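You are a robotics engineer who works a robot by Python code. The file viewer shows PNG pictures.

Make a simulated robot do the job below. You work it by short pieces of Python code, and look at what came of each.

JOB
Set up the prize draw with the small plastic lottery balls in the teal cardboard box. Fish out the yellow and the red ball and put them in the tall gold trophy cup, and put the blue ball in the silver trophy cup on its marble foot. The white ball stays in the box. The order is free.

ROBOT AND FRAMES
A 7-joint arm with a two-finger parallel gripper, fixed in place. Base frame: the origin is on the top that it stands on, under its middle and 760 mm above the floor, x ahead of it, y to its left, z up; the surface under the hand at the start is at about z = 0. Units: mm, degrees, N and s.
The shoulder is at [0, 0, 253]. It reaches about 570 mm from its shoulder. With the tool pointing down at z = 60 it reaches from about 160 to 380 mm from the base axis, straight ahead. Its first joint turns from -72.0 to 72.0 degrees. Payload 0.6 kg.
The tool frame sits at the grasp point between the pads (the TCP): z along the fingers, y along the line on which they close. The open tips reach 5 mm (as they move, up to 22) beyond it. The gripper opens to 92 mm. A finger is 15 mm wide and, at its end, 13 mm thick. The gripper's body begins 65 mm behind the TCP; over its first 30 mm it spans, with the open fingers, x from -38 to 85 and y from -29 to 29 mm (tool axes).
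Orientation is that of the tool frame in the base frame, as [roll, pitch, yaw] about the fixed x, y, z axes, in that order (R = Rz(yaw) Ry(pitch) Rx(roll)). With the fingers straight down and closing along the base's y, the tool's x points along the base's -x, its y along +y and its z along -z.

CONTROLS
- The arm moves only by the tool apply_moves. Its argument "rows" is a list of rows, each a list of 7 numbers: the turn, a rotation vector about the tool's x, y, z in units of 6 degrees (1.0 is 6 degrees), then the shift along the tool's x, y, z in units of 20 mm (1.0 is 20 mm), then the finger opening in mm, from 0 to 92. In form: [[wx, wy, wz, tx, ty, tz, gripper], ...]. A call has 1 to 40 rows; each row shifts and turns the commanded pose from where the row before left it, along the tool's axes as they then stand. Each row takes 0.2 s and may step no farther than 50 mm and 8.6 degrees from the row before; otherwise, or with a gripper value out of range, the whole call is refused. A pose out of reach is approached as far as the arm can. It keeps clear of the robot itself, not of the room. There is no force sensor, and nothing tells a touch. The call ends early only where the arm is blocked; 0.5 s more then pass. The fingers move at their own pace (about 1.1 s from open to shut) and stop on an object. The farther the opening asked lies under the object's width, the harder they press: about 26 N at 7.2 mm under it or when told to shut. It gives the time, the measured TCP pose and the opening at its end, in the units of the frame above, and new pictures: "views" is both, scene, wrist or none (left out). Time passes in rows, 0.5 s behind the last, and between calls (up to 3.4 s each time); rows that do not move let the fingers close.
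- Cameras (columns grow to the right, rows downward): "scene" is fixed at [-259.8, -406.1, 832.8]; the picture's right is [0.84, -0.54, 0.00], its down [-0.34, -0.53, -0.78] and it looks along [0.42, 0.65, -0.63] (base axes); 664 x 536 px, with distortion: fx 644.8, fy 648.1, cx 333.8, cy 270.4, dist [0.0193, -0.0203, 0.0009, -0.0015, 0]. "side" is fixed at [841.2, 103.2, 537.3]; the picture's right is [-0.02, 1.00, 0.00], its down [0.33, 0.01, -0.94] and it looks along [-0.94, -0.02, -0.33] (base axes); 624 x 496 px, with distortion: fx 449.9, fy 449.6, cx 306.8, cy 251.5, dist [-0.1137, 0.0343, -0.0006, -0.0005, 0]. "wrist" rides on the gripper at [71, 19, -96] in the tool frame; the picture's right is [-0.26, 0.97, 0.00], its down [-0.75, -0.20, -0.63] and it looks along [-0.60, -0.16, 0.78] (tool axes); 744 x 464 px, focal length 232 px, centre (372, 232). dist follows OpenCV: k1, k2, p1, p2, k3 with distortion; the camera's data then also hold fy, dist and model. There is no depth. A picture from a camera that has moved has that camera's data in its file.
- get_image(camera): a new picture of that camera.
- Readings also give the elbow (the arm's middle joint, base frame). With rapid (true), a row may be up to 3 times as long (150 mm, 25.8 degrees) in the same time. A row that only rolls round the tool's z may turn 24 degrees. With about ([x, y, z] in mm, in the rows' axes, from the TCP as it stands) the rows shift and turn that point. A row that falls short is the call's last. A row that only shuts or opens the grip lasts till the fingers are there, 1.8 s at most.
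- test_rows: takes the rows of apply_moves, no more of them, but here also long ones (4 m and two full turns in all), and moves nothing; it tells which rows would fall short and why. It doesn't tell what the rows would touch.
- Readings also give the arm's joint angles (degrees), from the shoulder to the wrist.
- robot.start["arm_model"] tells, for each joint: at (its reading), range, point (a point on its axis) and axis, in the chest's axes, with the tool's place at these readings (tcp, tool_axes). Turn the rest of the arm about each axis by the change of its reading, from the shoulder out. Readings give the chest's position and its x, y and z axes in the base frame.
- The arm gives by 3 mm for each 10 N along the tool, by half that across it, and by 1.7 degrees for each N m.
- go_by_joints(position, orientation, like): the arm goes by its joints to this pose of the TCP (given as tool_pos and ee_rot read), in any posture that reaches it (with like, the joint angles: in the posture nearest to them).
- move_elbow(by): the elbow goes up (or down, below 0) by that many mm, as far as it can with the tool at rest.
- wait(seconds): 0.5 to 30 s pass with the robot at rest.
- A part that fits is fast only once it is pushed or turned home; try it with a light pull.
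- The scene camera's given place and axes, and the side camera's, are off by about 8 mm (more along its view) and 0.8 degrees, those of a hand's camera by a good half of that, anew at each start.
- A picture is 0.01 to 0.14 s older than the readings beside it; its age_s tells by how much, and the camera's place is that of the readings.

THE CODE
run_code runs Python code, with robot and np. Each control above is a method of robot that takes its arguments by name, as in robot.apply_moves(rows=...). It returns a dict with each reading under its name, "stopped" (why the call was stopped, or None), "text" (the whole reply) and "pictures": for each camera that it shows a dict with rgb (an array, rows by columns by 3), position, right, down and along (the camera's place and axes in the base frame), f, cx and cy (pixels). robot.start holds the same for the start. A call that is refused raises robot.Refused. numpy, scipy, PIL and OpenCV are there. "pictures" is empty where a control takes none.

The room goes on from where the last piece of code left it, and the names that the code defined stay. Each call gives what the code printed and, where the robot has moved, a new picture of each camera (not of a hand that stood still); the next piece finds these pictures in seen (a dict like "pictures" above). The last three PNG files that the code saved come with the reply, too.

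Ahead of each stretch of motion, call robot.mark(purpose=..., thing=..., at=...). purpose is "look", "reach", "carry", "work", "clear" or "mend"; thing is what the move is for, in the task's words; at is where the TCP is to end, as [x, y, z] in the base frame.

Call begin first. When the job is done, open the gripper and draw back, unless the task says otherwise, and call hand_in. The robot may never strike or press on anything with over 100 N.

Request:
begin()

```text
The code runs in /workdir/runs/start0.
time_s: 0.0
tool_pos: [232.1, 48.1, 309.9]
ee_rot: [179.9, -0.1, -180.0]
finger_gap: 92.0
joint angles: [-11.4, 9.8, 0.3, 69.6, -0.2, 100.6, 11.9]
elbow: [52.6, 11.6, 439.1]
chest position: [0.4, -0.5, 252.9]
chest axes: [[1.0, 0.0, 0.0], [0.0, 1.0, 0.0], [0.0, 0.0, 1.0]]
at 0 s; pictures: scene, wrist, side
```

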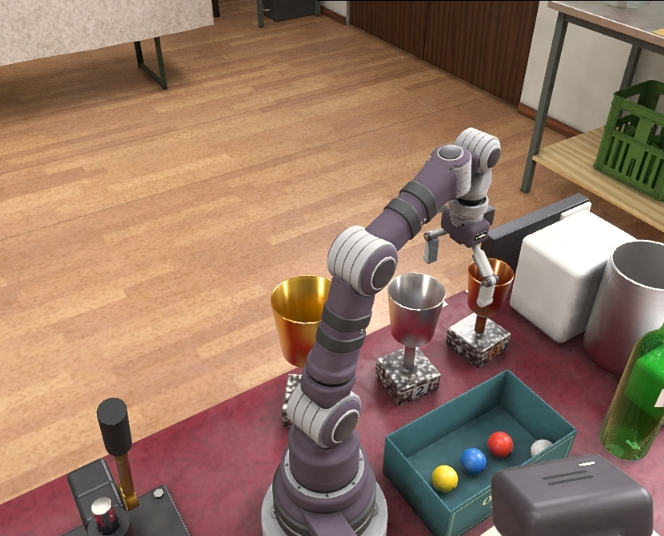

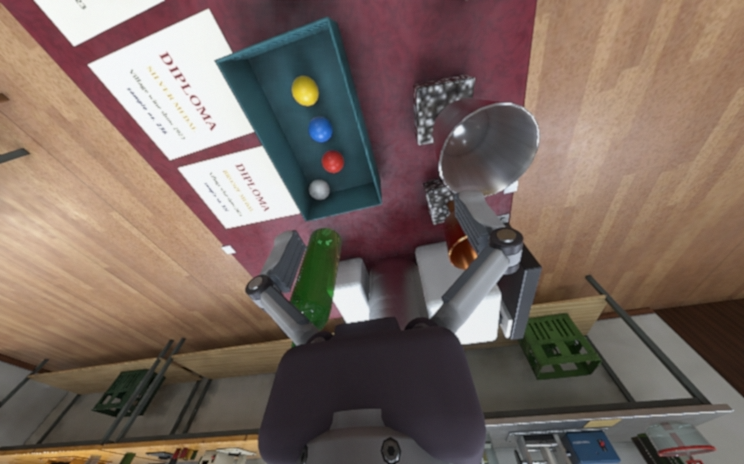

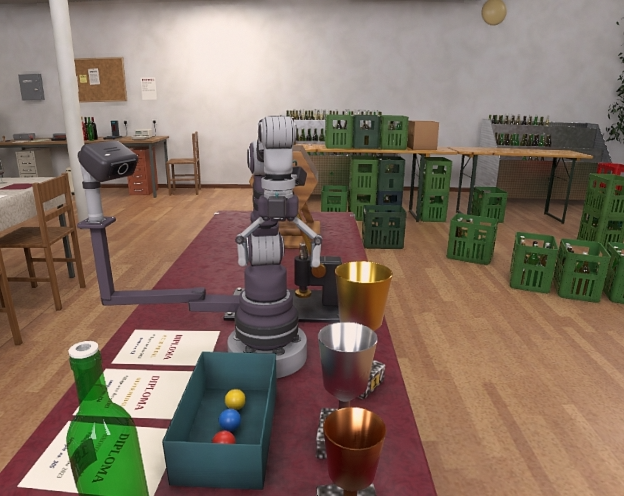

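```python
import numpy as np, cv2
from PIL import Image
s=robot.start
print(s.keys())
for k,v in s.items():
    if k not in('pictures',): print(k, v)
for k,p in s['pictures'].items():
    print(k,{a:(b if a!='rgb' else b.shape) for a,b in p.items()})
def crop(p,box,sc,name):
    im=Image.fromarray(p['rgb']).crop(box)
    im=im.resize((im.width*sc,im.height*sc),Image.BICUBIC); im.save(name)
P=s['pictures']
crop(P['scene'],(250,220,664,536),3,'a.png')
crop(P['side'],(140,230,440,496),4,'b.png')
crop(P['wrist'],(190,0,570,300),3,'c.png')
```

```text
dict_keys(['stopped', 'text', 'time_s', 'tool_pos', 'ee_rot', 'finger_gap', 'joint angles', 'elbow', 'chest position', 'chest axes', 'pictures', 'arm_model'])
stopped None
text time_s: 0.0
tool_pos: [232.1, 48.1, 309.9]
ee_rot: [179.9, -0.1, -180.0]
finger_gap: 92.0
joint angles: [-11.4, 9.8, 0.3, 69.6, -0.2, 100.6, 11.9]
elbow: [52.6, 11.6, 439.1]
chest position: [0.4, -0.5, 252.9]
chest axes: [[1.0, 0.0, 0.0], [0.0, 1.0, 0.0], [0.0, 0.0, 1.0]]
time_s 0.0
tool_pos [232.1, 48.1, 309.9]
ee_rot [179.9, -0.1, -180.0]
finger_gap 92.0
joint angles [-11.4, 9.8, 0.3, 69.6, -0.2, 100.6, 11.9]
elbow [52.6, 11.6, 439.1]
chest position [0.4, -0.5, 252.9]
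chest axes [[1.0, 0.0, 0.0], [0.0, 1.0, 0.0], [0.0, 0.0, 1.0]]
arm_model {'at': [-11.41, 9.82, 0.26, 69.59, -0.25, 100.58, 11.91], 'range': [[-69.0, 69.0], [-84.0, 118.0], [-147.0, 147.0], [2.0, 147.0], [-84.0, 84.0], [-115.0, 115.0], [-172.0, 172.0]], 'point': [[0.0, 0.0, -103.0], [0.0, 0.0, 0.0], [9.5, 1.9, 56.2], [53.6, 10.9, 183.4], [187.1, 38.5, 231.9], [232.4, 48.0, 240.5], [232.4, 48.0, 182.5]], 'axis': [[0.0, 0.0, -1.0], [-0.1979, 0.9802, 0.0], [0.1671, 0.0337, 0.9854], [-0.2023, 0.9793, 0.0008], [0.1798, 0.0379, -0.983], [-0.2065, 0.9785, 0.0], [0.0001, 0.0, -1.0]], 'slides': [False, False, False, False, False, False, False], 'tcp': [232.4, 48.0, 56.5], 'tool_axes': [[-1.0, -0.0001, -0.0001], [-0.0001, 1.0, 0.0], [0.0001, 0.0, -1.0]]}
scene {'position': array([-259.8, -406.1,  832.8]), 'right': array([ 0.8394, -0.5435,  0.    ]), 'down': array([-0.3403, -0.5255, -0.7797]), 'along': array([ 0.4238,  0.6545, -0.6261]), 'f': 644.8, 'cx': 333.8, 'cy': 270.4, 'fy': 648.1, 'dist': array([ 0.0193, -0.0203,  0.0009, -0.0015,  0.    ]), 'model': 'radial', 'age_s': 0.118, 'rgb': (536, 664, 3)}
wrist {'position': array([160.6,  67.4, 405.6]), 'right': array([0.2617, 0.9652, 0.0015]), 'down': array([ 0.7532, -0.2051,  0.625 ]), 'along': array([ 0.6036, -0.1624, -0.7806]), 'f': 232.2, 'cx': 372.0, 'cy': 232.0, 'age_s': 0.124, 'rgb': (464, 744, 3)}
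side {'position': array([841.2, 103.2, 537.3]), 'right': array([-0.0182,  0.9998,  0.    ]), 'down': array([ 0.3339,  0.0061, -0.9426]), 'along': array([-0.9424, -0.0171, -0.3339]), 'f': 449.9, 'cx': 306.8, 'cy': 251.5, 'fy': 449.6, 'dist': array([-0.1137,  0.0343, -0.0006, -0.0005,  0.    ]), 'model': 'radial', 'age_s': 0.13, 'rgb': (496, 624, 3)}
at 0 s; pictures: a.png, b.png, c.png
```

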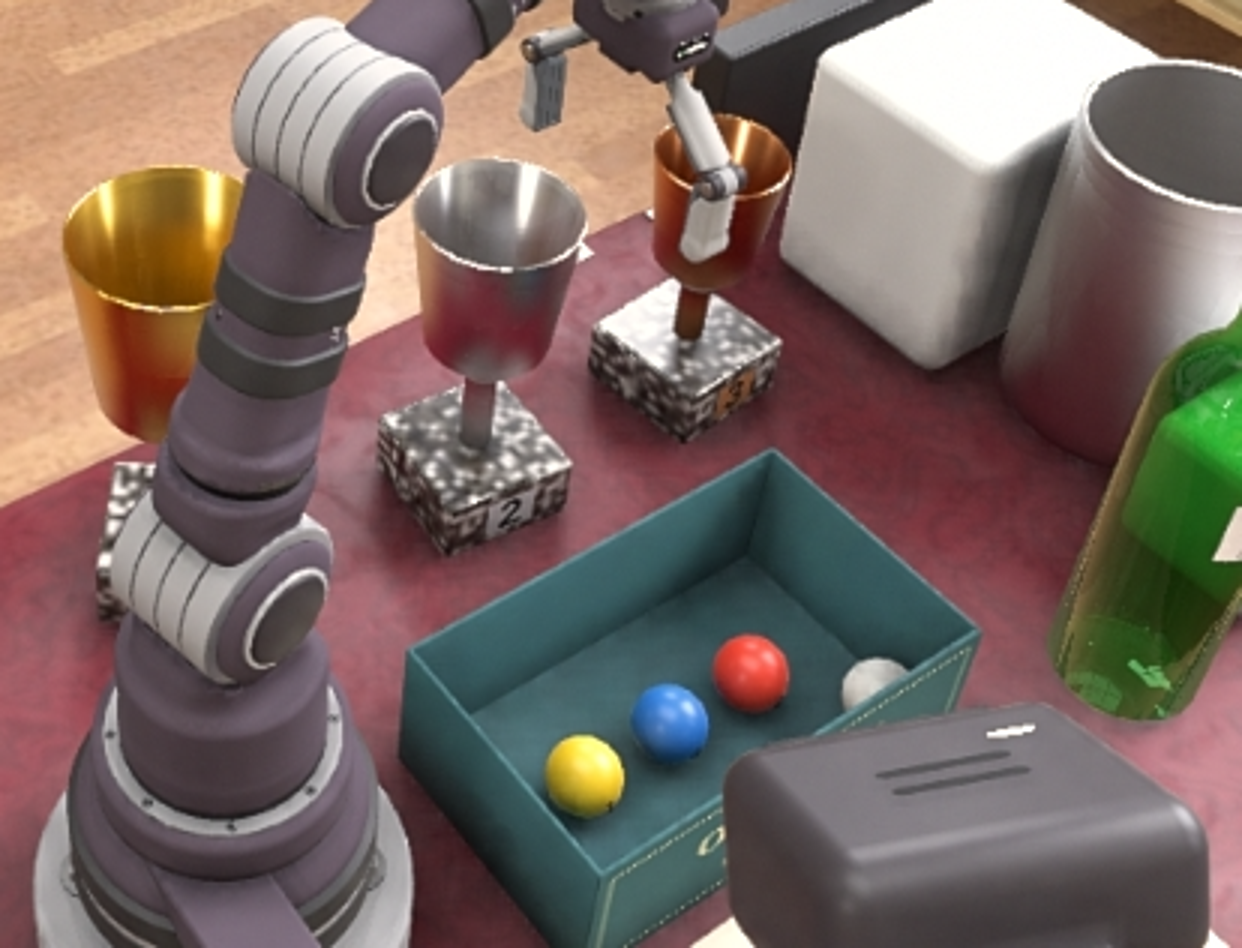

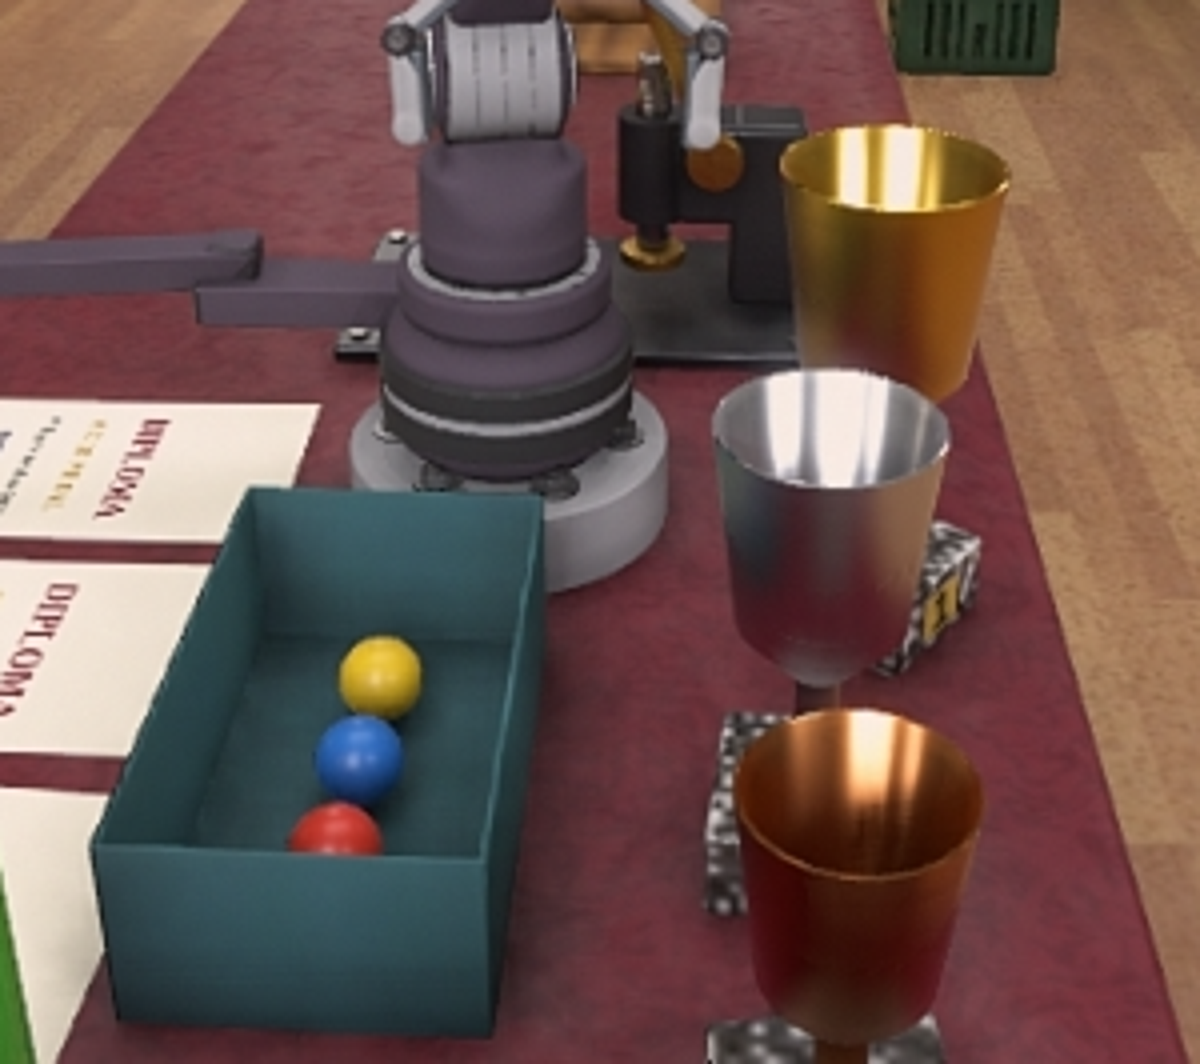

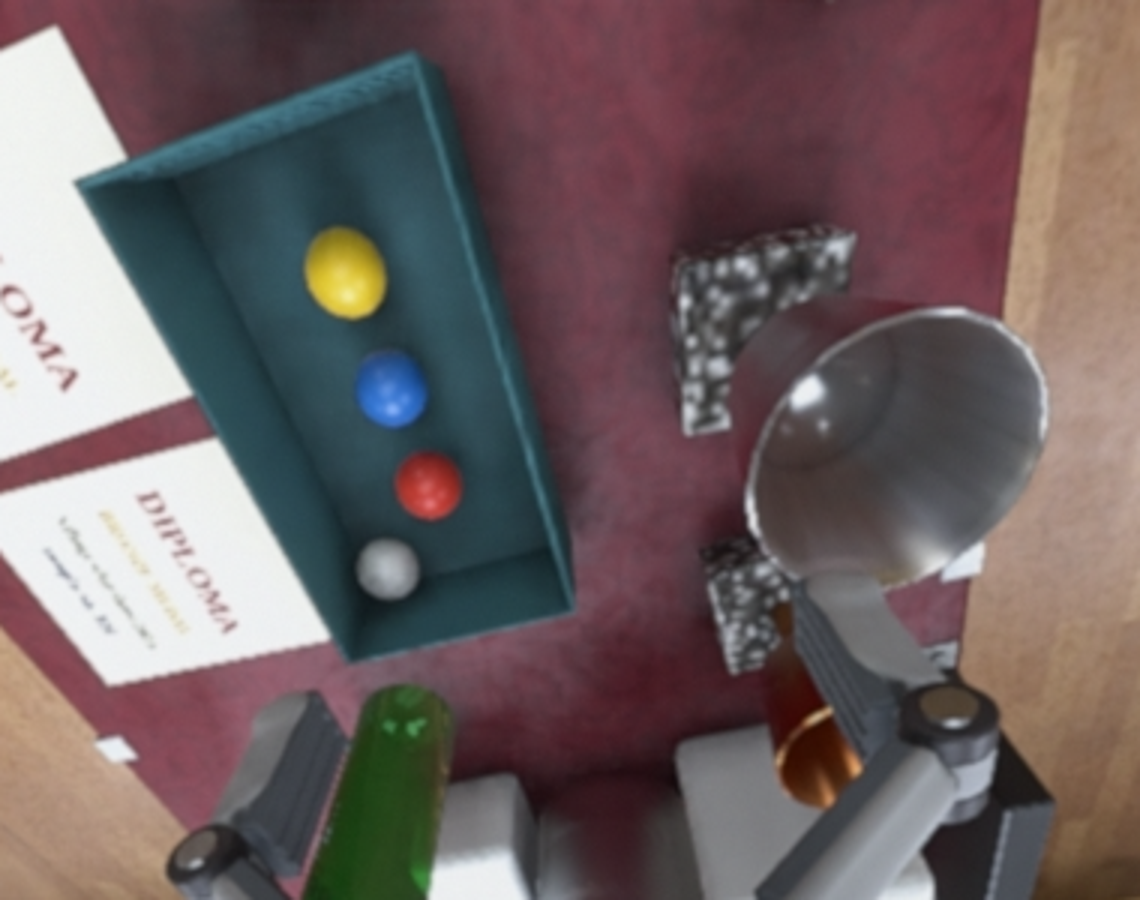

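```python
def camK(p):
    return np.array([[p['f'],0,p['cx']],[0,p.get('fy',p['f']),p['cy']],[0,0,1.]]), np.array(p.get('dist',np.zeros(5)),float)
def camR(p): return np.array([p['right'],p['down'],p['along']],float)
def ray(p,uv):
    K,d=camK(p)
    n=cv2.undistortPoints(np.array([[uv]],float),K,d)[0,0]
    v=camR(p).T@np.array([n[0],n[1],1]); return np.array(p['position'],float),v/np.linalg.norm(v)
def proj(p,X):
    K,d=camK(p); X=np.atleast_2d(np.array(X,float))
    Xc=(X-p['position'])@camR(p).T
    return cv2.projectPoints(Xc.reshape(-1,1,3),np.zeros(3),np.zeros(3),K,d)[0].reshape(-1,2)
def tri(obs):
    A=np.zeros((3,3));b=np.zeros(3);rs=[]
    for p,uv in obs:
        o,v=ray(p,uv);M=np.eye(3)-np.outer(v,v);A+=M;b+=M@o;rs.append((o,M))
    X=np.linalg.solve(A,b)
    return X,[round(float(np.linalg.norm(M@(X-o))),1) for o,M in rs]
def onz(p,uv,z):
    o,v=ray(p,uv); return o+v*(z-o[2])/v[2]
A=lambda x,y:(250+x/3-.33,220+y/3-.33)
B=lambda x,y:(140+x/4-.375,230+y/4-.375)
C=lambda x,y:(190+x/3-.33,y/3-.33)
sc,sd,wr=P['scene'],P['side'],P['wrist']
pts={'yellow':[(sc,A(585,776)),(sd,B(380,678)),(wr,C(346,272))],
'blue':[(sc,A(670,723)),(sd,B(359,760)),(wr,C(391,389))],
'red':[(sc,A(751,673)),(sd,B(336,848)),(wr,C(429,486))],
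'white':[(sc,A(877,692)),(wr,C(388,569))],
'box near-left':[(sc,A(410,651)),(sd,B(541,497)),(wr,C(416,53))],
'box far-left':[(sc,A(771,450)),(sd,B(485,857)),(wr,C(573,609))],
'box far-right':[(sc,A(981,632)),(sd,B(96,845)),(wr,C(350,660))],
'box near-right':[(sc,A(606,876)),(sd,B(250,489)),(wr,C(76,184))],
'silver':[(sc,A(500,214)),(sd,B(832,428))],
'gold':[(sc,A(162,237)),(sd,B(896,168))],
'bronze':[(sc,A(723,155)),(sd,B(860,793))],
}
np.set_printoptions(precision=1,suppress=True)
for k,o in pts.items():
    X,r=tri(o); print(k,X,r, '| pairs',[tri([o[i],o[j]])[0] for i in range(len(o)) for j in range(i)])
    if k in('yellow','blue','red','white'):
        print('    on z=20',[onz(p,uv,20) for p,uv in o])
```

```text
yellow [176.6 -38.7  13.9] [6.4, 2.7, 7.1] | pairs [array([170.4, -39.5,  12.9]), array([179.2, -37.7,   6. ]), array([183.2, -37.5,  22. ])]
    on z=20 [array([166.3, -41.3,  20. ]), array([180.4, -38.7,  20. ]), array([183.3, -37.4,  20. ])]
blue [231.8 -38.7  14.3] [6.7, 2.2, 7.1] | pairs [array([225.7, -39.4,  12.3]), array([234.8, -37.7,   7.2]), array([237.6, -37.7,  21.6])]
    on z=20 [array([220.7, -41.4,  20. ]), array([235.5, -38.6,  20. ]), array([237.9, -37.6,  20. ])]
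red [286.  -38.5  15.8] [6.9, 2.1, 7.3] | pairs [array([279.8, -39.7,  13.1]), array([289.9, -37.6,   8.1]), array([291.2, -37.3,  23. ])]
    on z=20 [array([274.9, -41.7,  20. ]), array([287.8, -38.7,  20. ]), array([292.2, -37.4,  20. ])]
white [332.3 -81.3  12.3] [6.1, 6.1] | pairs [array([332.3, -81.3,  12.3])]
    on z=20 [array([319.7, -83.9,  20. ]), array([335.1, -81.1,  20. ])]
box near-left [118.8  30.7  74.1] [6.0, 3.0, 7.2] | pairs [array([112.5,  30.3,  74. ]), array([120.8,  32.4,  65.3]), array([126.9,  31. ,  82.9])]
box far-left [352.2  29.9  77.1] [5.5, 0.5, 5.6] | pairs [array([347.8,  29.8,  73.9]), array([354.1,  30.3,  74.4]), array([356. ,  30.1,  81.4])]
box far-right [ 353.4 -106.7   75.8] [5.0, 2.9, 5.7] | pairs [array([ 348.5, -109.3,   74.5]), array([ 358.2, -106.2,   68.7]), array([ 356.6, -104.6,   80.6])]
box near-right [ 119.4 -107.9   76. ] [5.9, 3.2, 7.3] | pairs [array([ 113. , -108.4,   75.8]), array([ 121.3, -108.4,   69.8]), array([ 127.5, -104.3,   84.8])]
silver [251.7 153.1 193.2] [0.6, 0.6] | pairs [array([251.7, 153.1, 193.2])]
gold [ 78.2 193.8 229.1] [0.7, 0.7] | pairs [array([ 78.2, 193.8, 229.1])]
bronze [412.3 152.7 161.1] [0.2, 0.2] | pairs [array([412.3, 152.7, 161.1])]
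at 0 s; pictures: none, as the robot has not moved
```

```python
def cropm(p,box,sc,name,marks=(),grid=10):
    im=np.array(Image.fromarray(p['rgb']).crop(box).resize(((box[2]-box[0])*sc,(box[3]-box[1])*sc),Image.BICUBIC)).copy()
    f=lambda u,v:(int(round((u-box[0]+.5)*sc-.5)),int(round((v-box[1]+.5)*sc-.5)))
    if grid:
        for u in range((box[0]//grid+1)*grid,box[2],grid):
            x,_=f(u,0); cv2.line(im,(x,0),(x,8),(255,255,0),1); cv2.putText(im,str(u),(x-12,20),0,.4,(255,255,0),1)
        for v in range((box[1]//grid+1)*grid,box[3],grid):
            _,y=f(0,v); cv2.line(im,(0,y),(8,y),(255,255,0),1); cv2.putText(im,str(v),(10,y+4),0,.4,(255,255,0),1)
    for m in marks:
        cv2.circle(im,f(*m),2,(0,255,0),-1)
    Image.fromarray(im).save(name)
T=np.array([232.3,48.1,309.7])
mk=[T+[0,y,z] for y in(-46,0,46) for z in (-5,0,65)]
cropm(sd,(220,160,340,280),8,'a.png',proj(sd,mk))
cropm(sc,(405,190,525,320),8,'b.png',proj(sc,mk))
cropm(wr,(230,170,550,370),4,'c.png',proj(wr,mk))
```

```text
at 0 s; pictures: a.png, b.png, c.png
```

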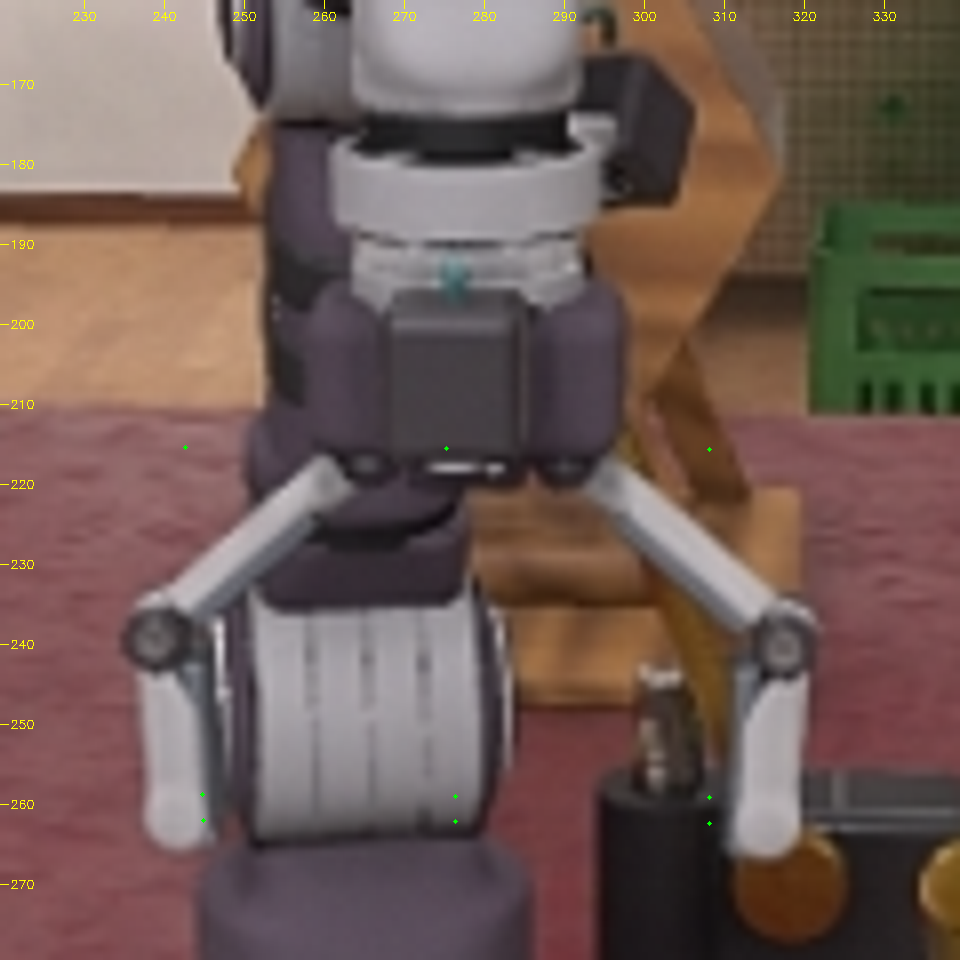

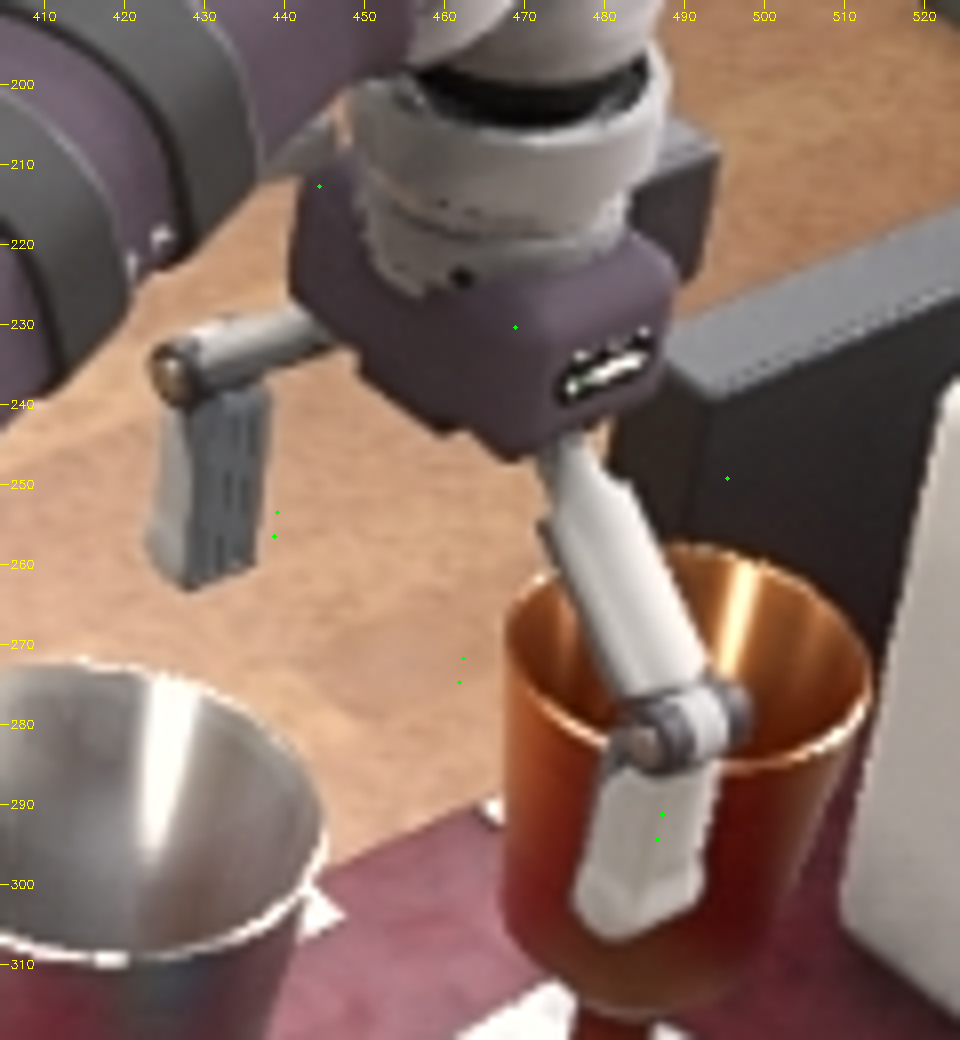

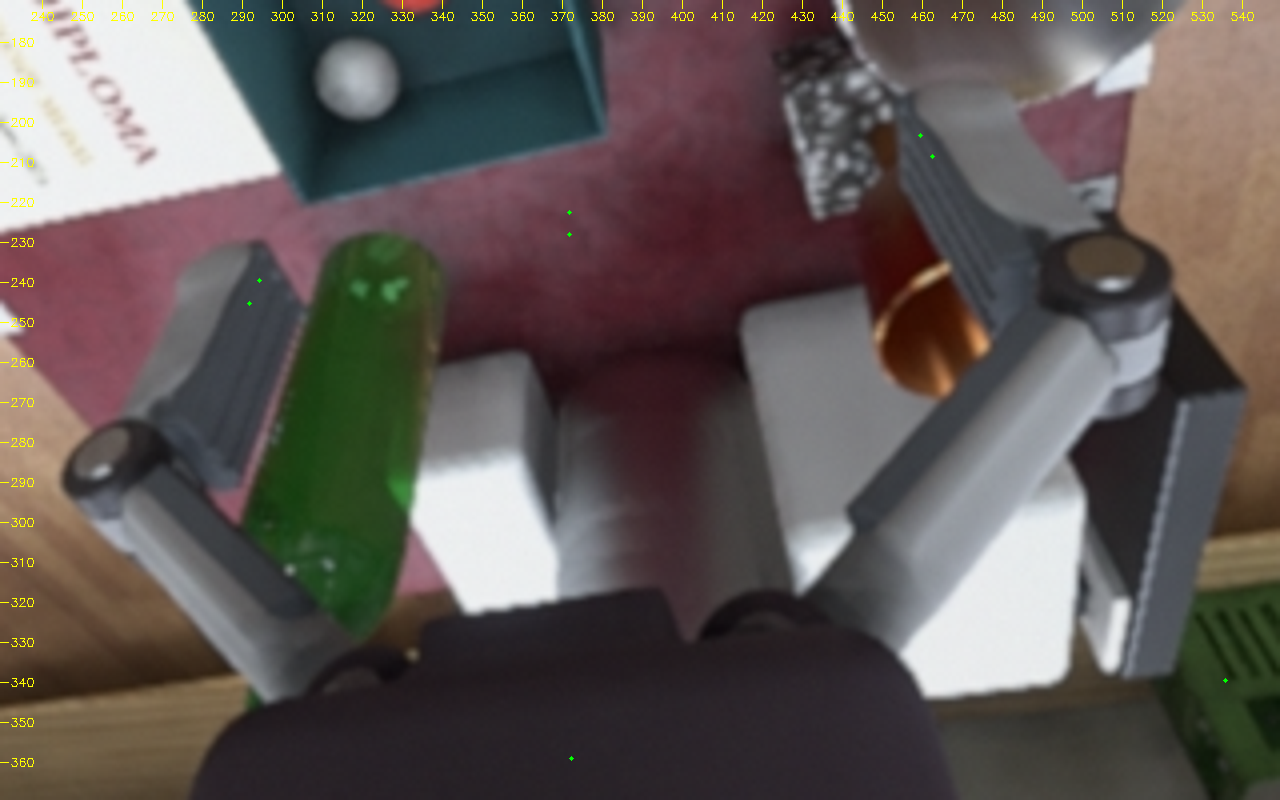

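```python
cropm(sc,(262,262,452,412),6,'a.png')
cropm(sd,(305,250,405,420),6,'b.png')
cropm(wr,(400,65,560,230),6,'c.png')
```

```text
at 0 s; pictures: a.png, b.png, c.png
```

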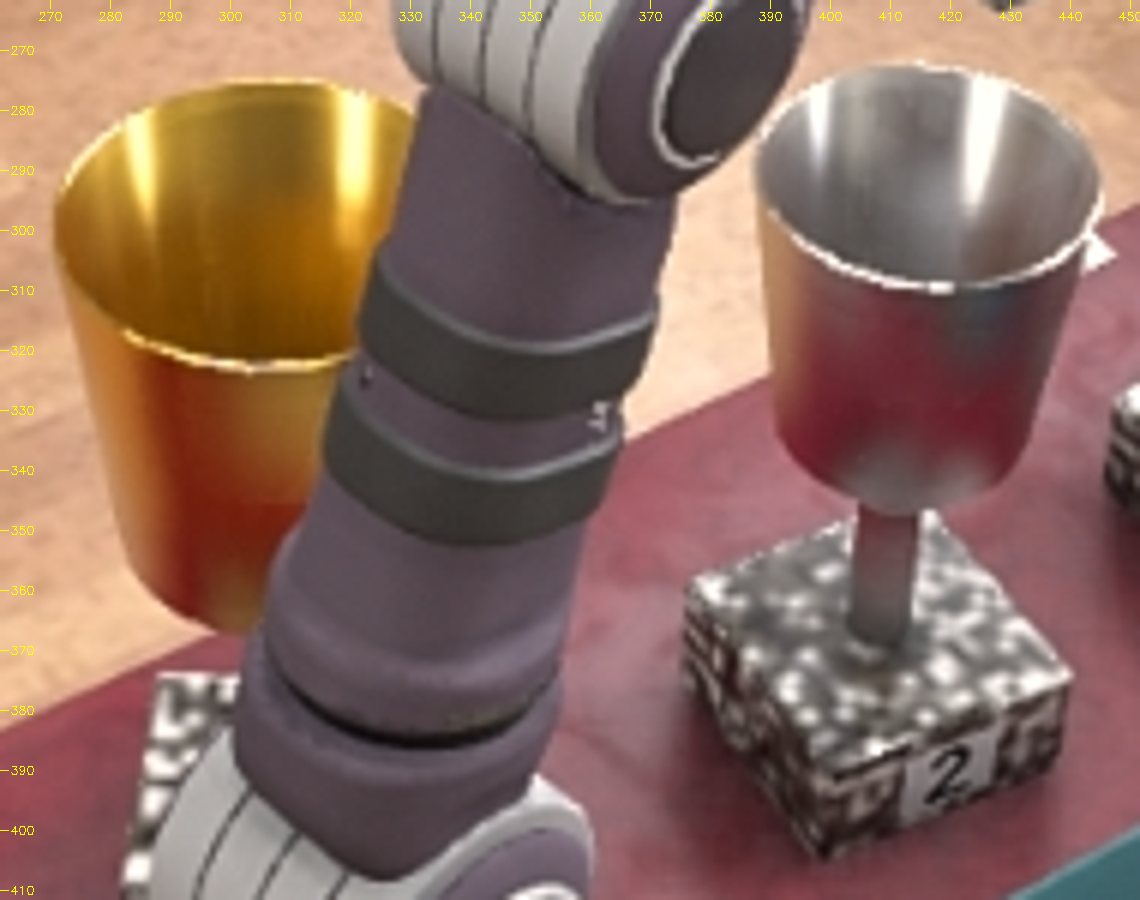

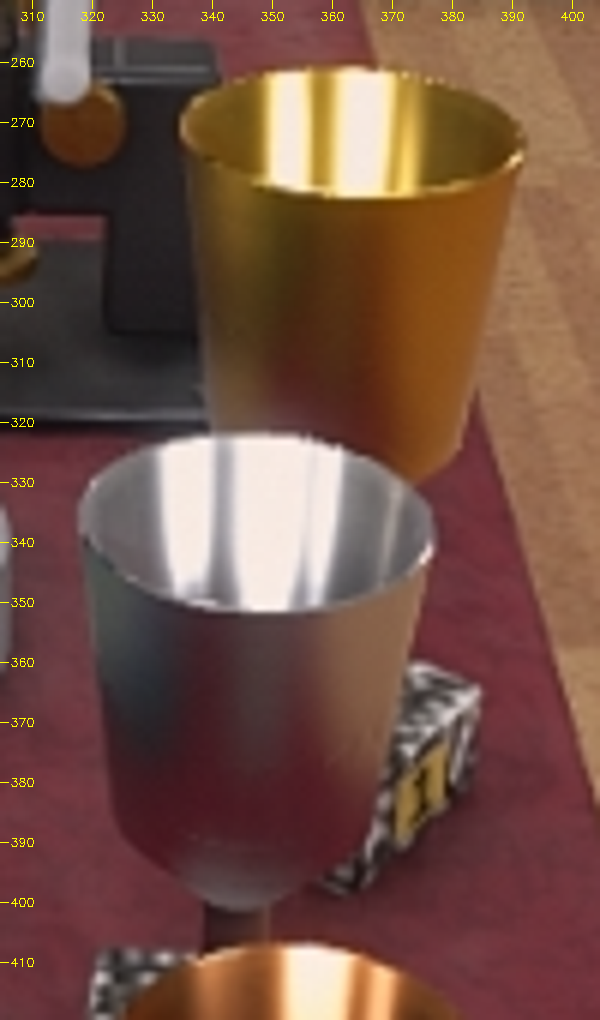

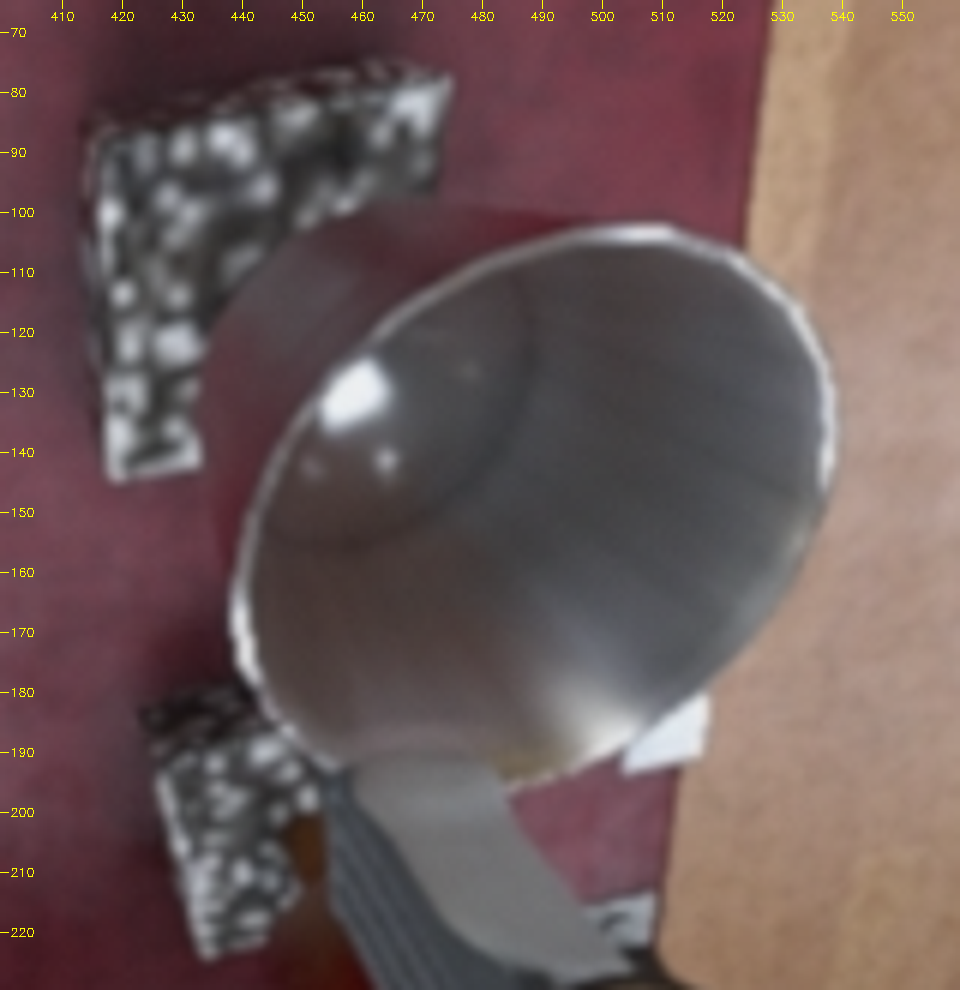

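```python
cropm(sc,(375,362,585,536),6,'a.png')
cropm(sd,(100,318,315,496),6,'b.png')
cropm(wr,(160,0,400,240),5,'c.png')
```

```text
at 0 s; pictures: a.png, b.png, c.png
```

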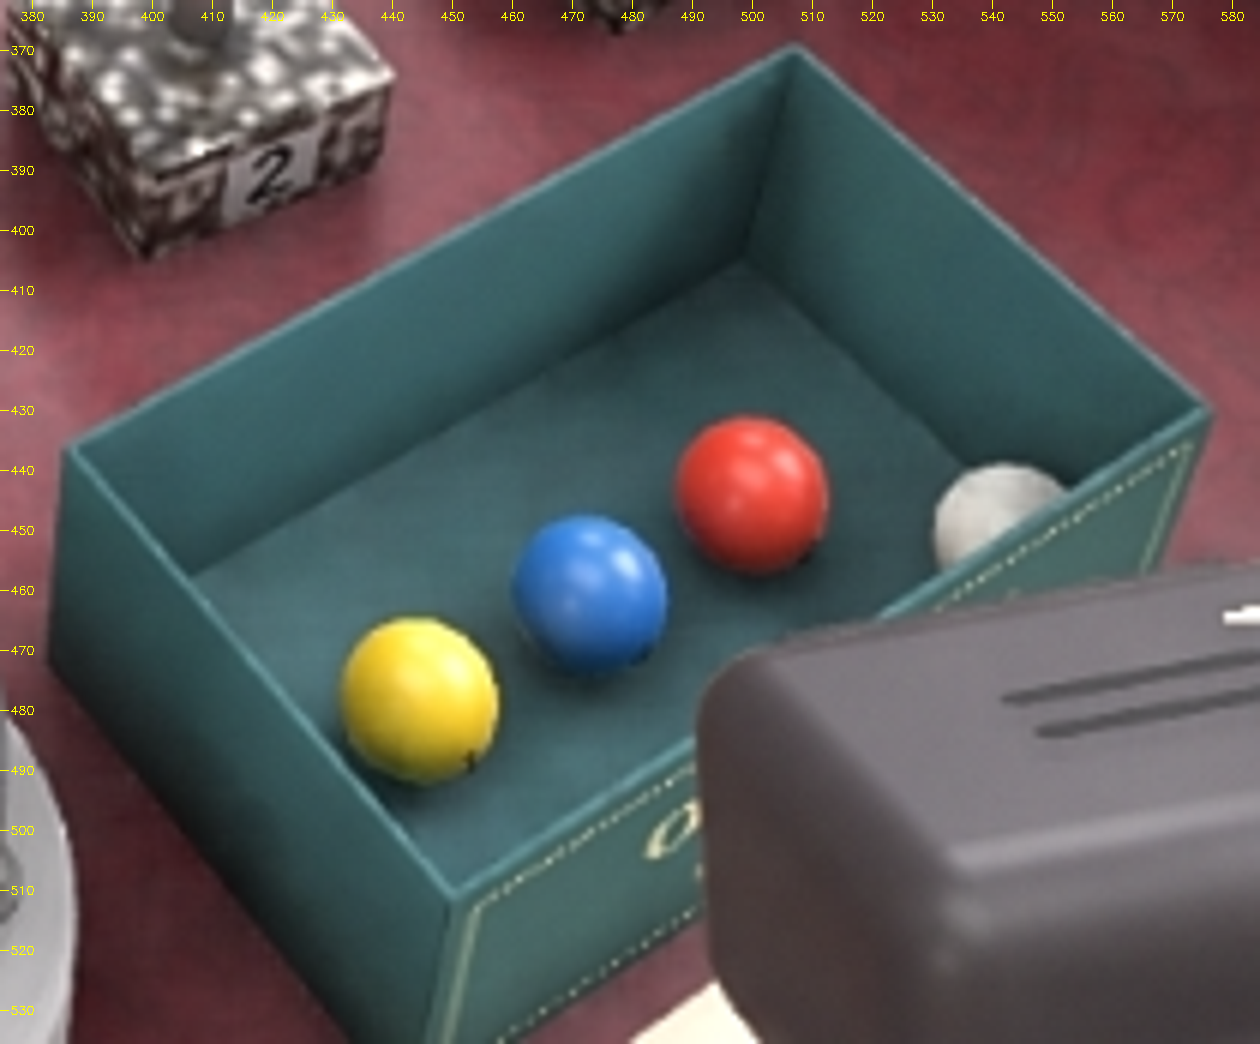

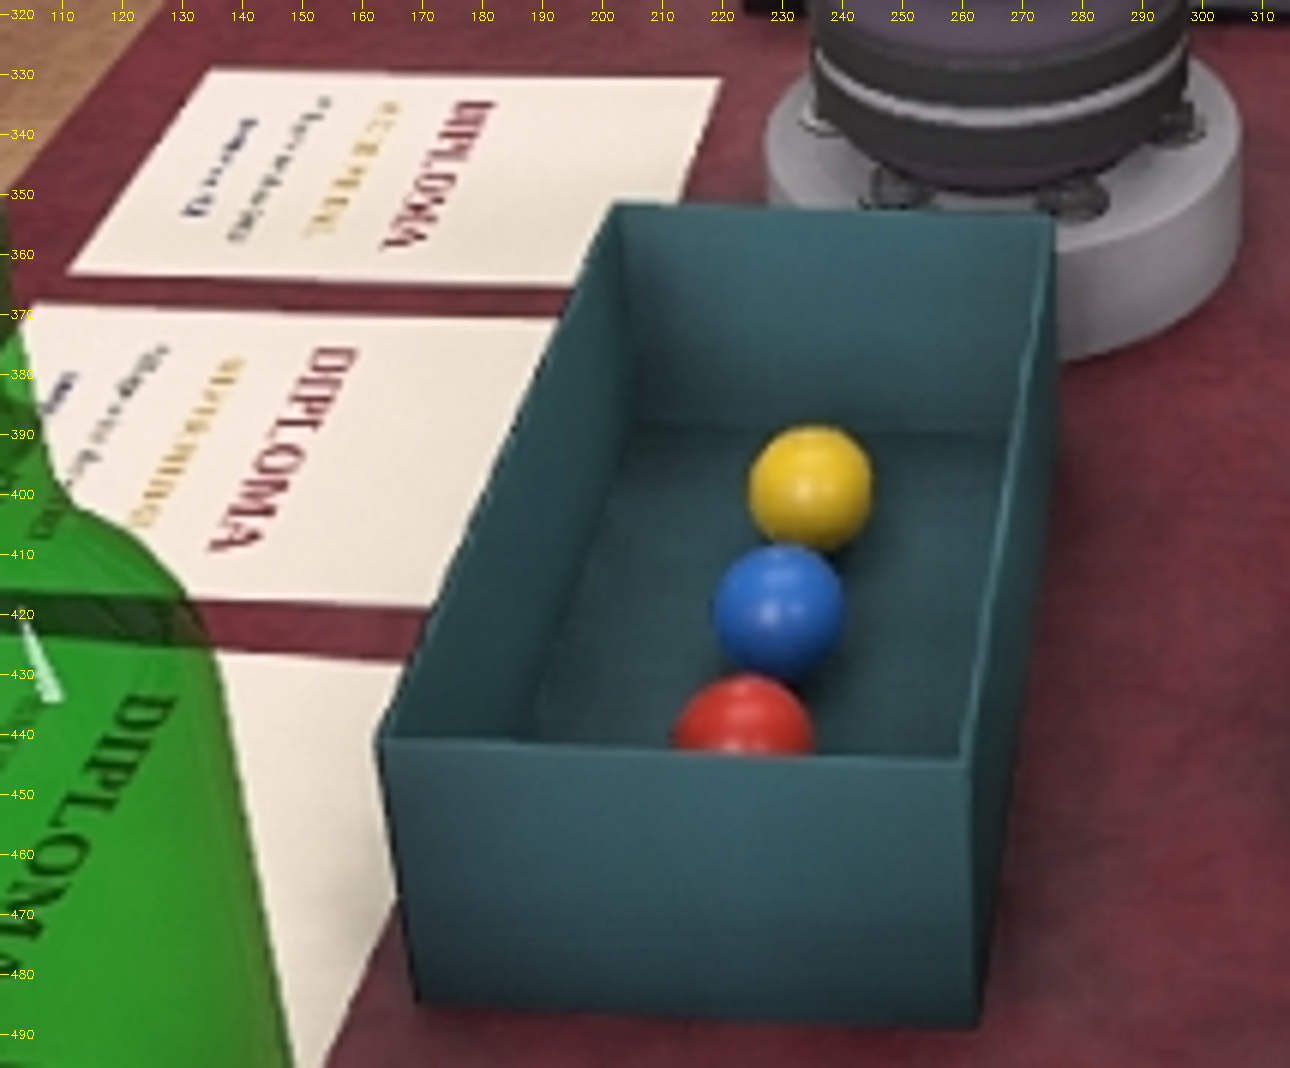

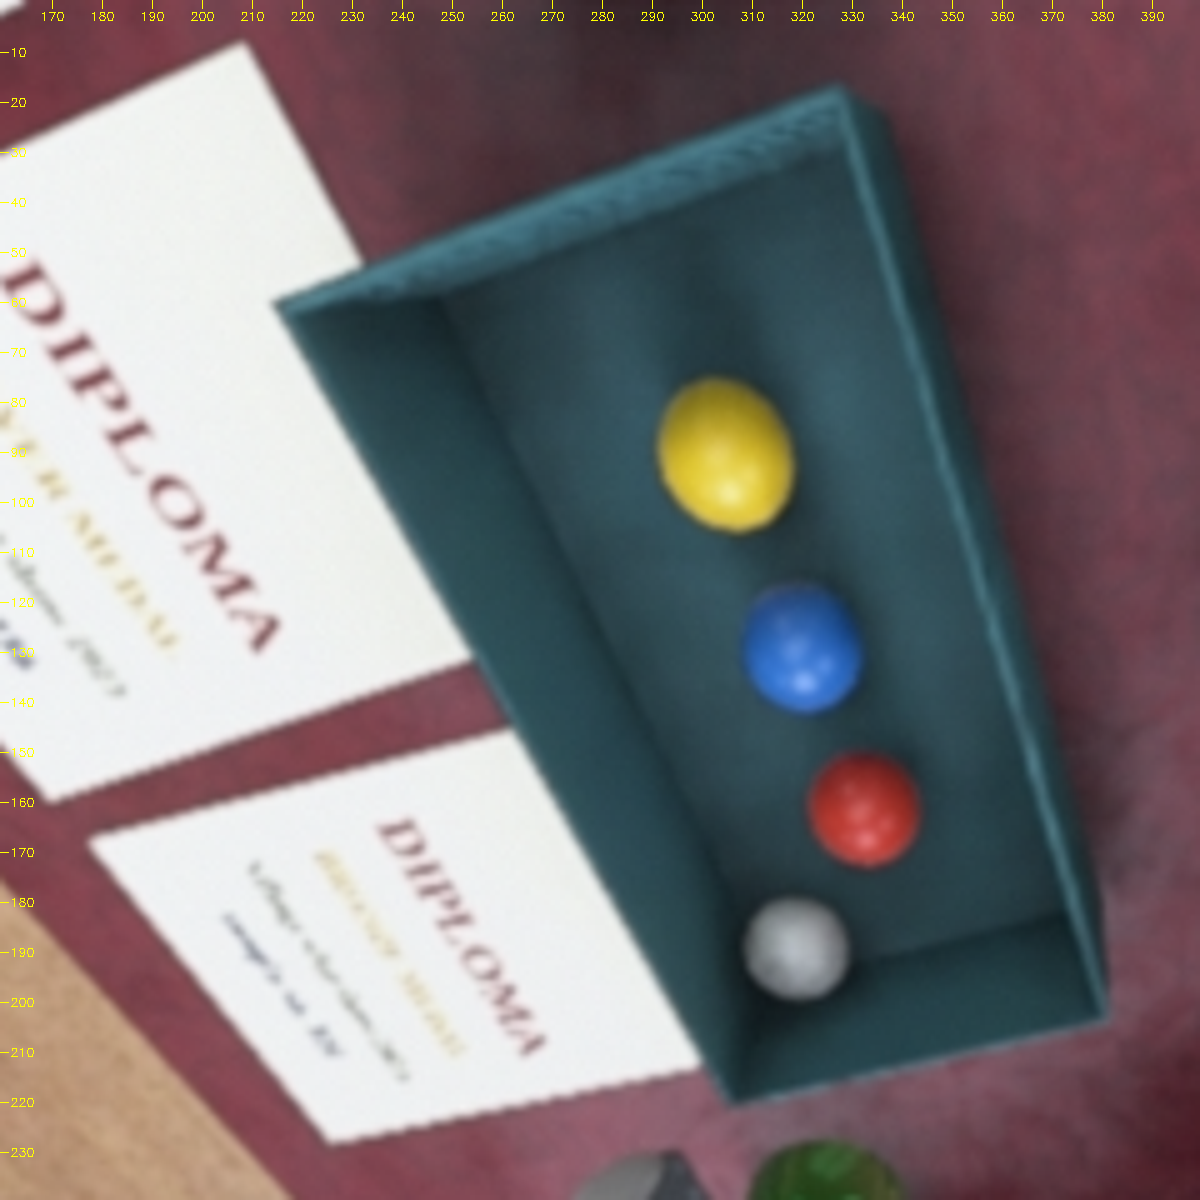

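```python
from scipy.optimize import least_squares
from scipy.spatial.transform import Rotation as Ro
def Z(x0,y0,s): return lambda x,y:(x0+(x+.5)/s, y0+(y+.5)/s)   # edge-based pixel coords
sA=Z(375,362,6); dA=Z(100,318,6); wA=Z(160,0,5)
sB=Z(262,262,6); dB=Z(305,250,6); wB=Z(400,65,6)
dG=Z(220,160,8); sG=Z(405,190,8); wG=Z(230,170,4)
IM={'sc':('scene',sc),'sd':('side',sd),'w0':('wrist',wr)}
def corr(p,c):
    q=dict(p); R=camR(p)
    q['position']=np.array(p['position'])+R.T@c[:3]
    R2=Ro.from_rotvec(np.radians(c[3:])).as_matrix()@R
    q['right'],q['down'],q['along']=R2
    return q
par0=dict(scene=np.zeros(6),side=np.zeros(6),wrist=np.zeros(6),
 yellow=[180,-38],blue=[235,-38],red=[290,-38],white=[332,-81],bz=[20.],
 box=[236,-38,0,117,69,78], kn=[55,28,9.],silver=[252,153,193,43],gold=[78,194,229,52],base=[76.,38.],
 f1=[215,115.],f2=[215,190.],f3=[290,115.],fz=[33.],pc=[0,-300.])
def boxc(v,sx,sy,top=1):
    cx,cy,a,hx,hy,h=v; c,s=np.cos(np.radians(a)),np.sin(np.radians(a))
    return np.array([cx+c*sx*hx-s*sy*hy,cy+s*sx*hx+c*sy*hy,h*top])
ball=lambda n:(lambda v:np.r_[v[n],v['bz']])
T0=np.array([232.3,48.1,309.7])
kn=lambda sx,sy:(lambda v:T0+[sx*v['kn'][2],sy*v['kn'][0],v['kn'][1]])
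bx=lambda *a:(lambda v:boxc(v['box'],*a))
OBS=[('sc',ball('yellow'),sA(420,701),.4),('sc',ball('blue'),sA(590,596),.4),('sc',ball('red'),sA(752,494),.4),('sc',ball('white'),sA(1008,538),.8),
('sd',ball('yellow'),dA(811,488),.4),('sd',ball('blue'),dA(778,611),.4),('sd',ball('red'),dA(743,743),.6),
('w0',ball('yellow'),wA(726,456),.4),('w0',ball('blue'),wA(802,647),.4),('w0',ball('red'),wA(864,809),.4),('w0',ball('white'),wA(797,948),.4),
('sc',bx(-1,1),sA(64,448),.6),('sc',bx(1,1),sA(796,43),.6),('sc',bx(1,-1),sA(1215,407),.6),('sc',bx(-1,-1),sA(452,900),.6),('sc',bx(-1,1,0),sA(47,663),.7),
('sd',bx(-1,1),dA(1055,215),.6),('sd',bx(1,1),dA(968,765),.6),('sd',bx(1,-1),dA(375,739),.6),('sd',bx(-1,-1),dA(613,201),.6),('sd',bx(1,1,0),dA(979,1030),.6),('sd',bx(1,-1,0),dA(415,1003),.6),
('w0',bx(-1,1),wA(843,85),.6),('w0',bx(1,1),wA(1110,1019),.6),('w0',bx(1,-1),wA(731,1107),.6),('w0',bx(-1,-1),wA(272,302),.6),('w0',bx(-1,1,0),wA(885,118),1.),
('sd',kn(1,-1),dG(156,637),.4),('sd',kn(1,1),dG(786,644),.4),('sc',kn(-1,1),sG(170,374),.4),('sc',kn(-1,-1),sG(645,744),.4),
('w0',kn(-1,-1),wG(102,453),.7),('w0',kn(-1,1),wG(1105,263),.7),
('sc',lambda v:T0+[-7.5,46,-5],sG(190,590),.8),('sc',lambda v:T0+[7.5,46,-5],sG(257,565),.8),
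('w0',lambda v:T0+[-7.5,-46,-5],wG(262,241),1.2),('w0',lambda v:T0+[7.5,-46,-5],wG(305,310),1.2),('w0',lambda v:T0+[-7.5,46,-5],wG(898,95),1.2),
('sd',lambda v:T0+[7.5,-46,-5],dG(212,846),.8),('sd',lambda v:T0+[7.5,46,-5],dG(725,851),.8),
('sc',lambda v:np.r_[v['f1'],v['fz']],sB(828,777),1),('w0',lambda v:np.r_[v['f1'],v['fz']],wB(97,140),1.2),
('sc',lambda v:np.r_[v['f2'],v['fz']],sB(686,588),.8),('w0',lambda v:np.r_[v['f2'],v['fz']],wB(455,74),.8),
('sc',lambda v:np.r_[v['f3'],v['fz']],sB(1076,674),.8),('w0',lambda v:np.r_[v['f3'],v['fz']],wB(108,483),.8),
('sd',lambda v:np.r_[v['pc'],0.3],dA(34,304),.6),('w0',lambda v:np.r_[v['pc'],0.3],(87.8,65.5),1.2),
]
CIR=[('sc','silver',[sB(*q) for q in[(755,178),(790,97),(850,70),(915,64),(1000,78),(1070,122),(1101,190),(1070,250),(1010,278),(940,288),(870,277),(800,240)]],.4),
('sd','silver',[dB(*q) for q in[(80,512),(110,470),(180,440),(250,433),(340,447),(405,485),(433,535),(400,585),(340,606),(270,611),(180,599),(110,565)]],.4),
('w0','silver',[wB(*q) for q in[(640,232),(740,265),(805,335),(829,430),(810,540),(745,650),(620,743),(520,789),(290,735),(240,640),(255,510),(310,400),(400,312),(520,252)]],.5),
('sc','gold',[sB(*q) for q in[(54,222),(80,160),(150,107),(270,81),(350,90),(405,113),(80,295),(140,340),(250,367),(340,359)]],.4),
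('sd','gold',[dB(*q) for q in[(181,125),(215,90),(280,72),(345,68),(430,80),(495,108),(524,148),(490,180),(420,196),(350,196),(270,187),(210,162)]],.4),
('sd','base',[dA(*q) for q in[(766,145),(780,103),(800,80),(1200,62),(1230,98),(1241,140),(1225,175),(1160,220),(1080,243),(785,187)]],.6),
('sd','base0',[dA(*q) for q in[(1070,361),(1150,338),(1210,298),(1235,265)]],.6),
]
def circ(v,n):
    if n=='base': return (0,0,v['base'][1],v['base'][0])
    if n=='base0': return (0,0,0,v['base'][0])
    return v[n]
def solve(verbose=True):
    keys=list(par0); x0=np.concatenate([np.array(par0[k],float) for k in keys])
    def un(x):
        v={};i=0
        for k in keys: n=len(par0[k]); v[k]=x[i:i+n]; i+=n
        return v
    def res(x,split=False):
        v=un(x); cams={k:corr(p,v[c]) for k,(c,p) in IM.items()}
        r=[v['scene']/[4,4,8,.5,.5,.5],v['side']/[4,4,8,.5,.5,.5],v['wrist']/[2.5,2.5,4,.3,.3,.3]]
        for im,f,uv,sg in OBS: r.append((proj(cams[im],f(v))[0]-uv)/sg)
        for im,n,uvs,sg in CIR:
            cx,cy,cz,rr=circ(v,n); e=[]
            for uv in uvs:
                X=onz(cams[im],uv,cz); d=X[:2]-[cx,cy]; d/=np.linalg.norm(d)
                Q=np.array([cx+d[0]*rr,cy+d[1]*rr,cz]); q=proj(cams[im],[Q,Q+[-d[1],d[0],0]])
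                t=q[1]-q[0]; t/=np.linalg.norm(t); w=np.array(uv)-q[0]; e.append((t[0]*w[1]-t[1]*w[0])/sg)
            r.append(np.array(e))
        return r if split else np.concatenate(r)
    o=least_squares(res,x0,loss='soft_l1',f_scale=1.5)
    v=un(o.x); sg=un(np.sqrt(np.diag(np.linalg.pinv(o.jac.T@o.jac))))
    if verbose:
        for k in keys: print(k,np.round(v[k],2),'+-',sg[k])
        print([ (i-3,np.round(np.abs(r).max(),1)) for i,r in enumerate(res(o.x,True)) if np.abs(r).max()>2], o.cost)
    return v
np.set_printoptions(precision=2,suppress=True)
V=solve()
```

```text
scene [ 6.61 -1.12  5.38 -0.38 -0.14  0.27] +- [3.08 2.28 2.84 0.14 0.2  0.12]
side [-1.99  1.28  1.1  -0.37  0.23  0.63] +- [1.41 1.55 2.05 0.12 0.12 0.14]
wrist [-0.9  -0.61 -9.91  0.31  0.09  0.05] +- [0.49 0.52 0.77 0.15 0.17 0.12]
yellow [180.03 -39.4 ] +- [0.87 0.7 ]
blue [234.65 -39.29] +- [0.87 0.77]
red [289.32 -39.09] +- [0.95 0.85]
white [333.85 -83.14] +- [1.16 1.11]
bz [22.69] +- [0.81]
box [239.64 -39.2    0.07 118.48  69.11  84.08] +- [0.75 0.65 0.18 0.49 0.3  0.72]
kn [55.51 33.7   8.42] +- [0.34 0.64 0.67]
silver [259.69 149.48 203.1   43.21] +- [0.57 0.46 0.56 0.18]
gold [ 90.98 186.85 238.84  50.81] +- [0.79 0.63 0.65 0.29]
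base [84.21 44.14] +- [0.52 1.04]
f1 [216.29 115.01] +- [1.6  1.59]
f2 [224.69 193.88] +- [1.42 1.7 ]
f3 [295.59 106.76] +- [1.75 1.43]
fz [36.69] +- [2.57]
pc [  69.27 -334.49] +- [1.82 1.59]
[(-1, np.float64(2.5))] 28.399284550937267
at 0 s; pictures: none, as the robot has not moved
```

```python
from scipy.interpolate import CubicSpline, PchipInterpolator
R0=Ro.from_euler('xyz',[180,0,180],degrees=True)
ST=dict(p=np.array([232.3,48.1,309.7]),R=R0,g=92.)
def path(wps,vmax=40,acc=12,p0=None,k=3):
    """B-spline with wps as control points, trapezoid speed; returns the points, one per row"""
    from scipy.interpolate import BSpline
    c=np.array([ST['p'] if p0 is None else p0]+list(wps),float); k=min(k,len(c)-1)
    t=np.r_[np.zeros(k),np.linspace(0,1,len(c)-k+1),np.ones(k)]
    q=BSpline(t,c,k)(np.linspace(0,1,1500)); s=np.r_[0,np.cumsum(np.linalg.norm(np.diff(q,axis=0),axis=1))]; L=s[-1]
    n=1
    while True:
        v=np.array([min(vmax,acc*(i+.7),acc*(n-1-i+.5)) for i in range(n)])
        if v.sum()>=L: break
        n+=1
    ss=np.cumsum(v)*L/v.sum()
    return np.stack([np.interp(ss,s,q[:,i]) for i in range(3)],1)
def mkrows(pts,g,p0=None):
    p=ST['p'] if p0 is None else np.array(p0,float); rows=[]
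    g=np.broadcast_to(g,(len(pts),))
    for q,gi in zip(pts,g):
        d=R0.inv().apply(q-p)/20; rows.append([0,0,0,*map(float,d),float(gi)]); p=q
    return rows
def go(pts,g,views=None):
    rows=mkrows(pts,g)
    r=robot.apply_moves(rows=rows,**({'views':views} if views else {}))
    ST['p']=np.array(pts[-1],float); ST['g']=rows[-1][6]
    print('cmd',ST['p'],'|',r['stopped'],r['time_s'],r['tool_pos'],r['ee_rot'],r['finger_gap'],r['joint angles'])
    return r
p1=path([[200,-20,270],[180,-39.4,200],[180,-39.4,125]])
print(p1)
p2=path([[180,-39.4,31]],p0=p1[-1],vmax=25,acc=9)
p3=path([[180,-39.4,110],[180,-39.4,190],[195,60,290],[130,165,305],[91,187,305],[91,187,280]],p0=p2[-1])
print(p3)
p4=path([[91,187,205]],p0=p3[-1],vmax=25,acc=9)
allp=np.vstack([p1,p2,p3,p4]); print(len(allp))
print(robot.test_rows(rows=mkrows(allp[:40],58))['text'])
print(robot.test_rows(rows=mkrows(np.vstack([p2[-1:],p3,p4]),58))['text'])
```

```text
[[229.29  41.81 305.86]
 [222.04  27.24 295.44]
 [211.     6.58 275.66]
 [198.9  -13.77 246.15]
 [189.4  -27.8  212.32]
 [183.11 -35.93 175.88]
 [180.61 -38.77 147.72]
 [180.04 -39.36 130.69]
 [180.   -39.4  125.  ]]
[[180.   -39.4   39.12]
 [180.   -39.37  58.83]
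 [180.06 -39.01  90.13]
 [180.37 -36.97 128.71]
 [181.39 -30.17 166.68]
 [183.66 -14.86 201.98]
 [185.94   8.01 232.97]
 [185.63  36.21 259.29]
 [179.66  68.3  279.76]
 [165.98 101.85 292.9 ]
 [146.16 134.17 300.05]
 [121.13 163.35 303.43]
 [ 99.35 181.54 299.55]
 [ 91.4  186.77 285.77]
 [ 91.   187.   280.  ]]
37
every row is in reach
every row is in reach
at 0 s; pictures: scene, wrist, side
```

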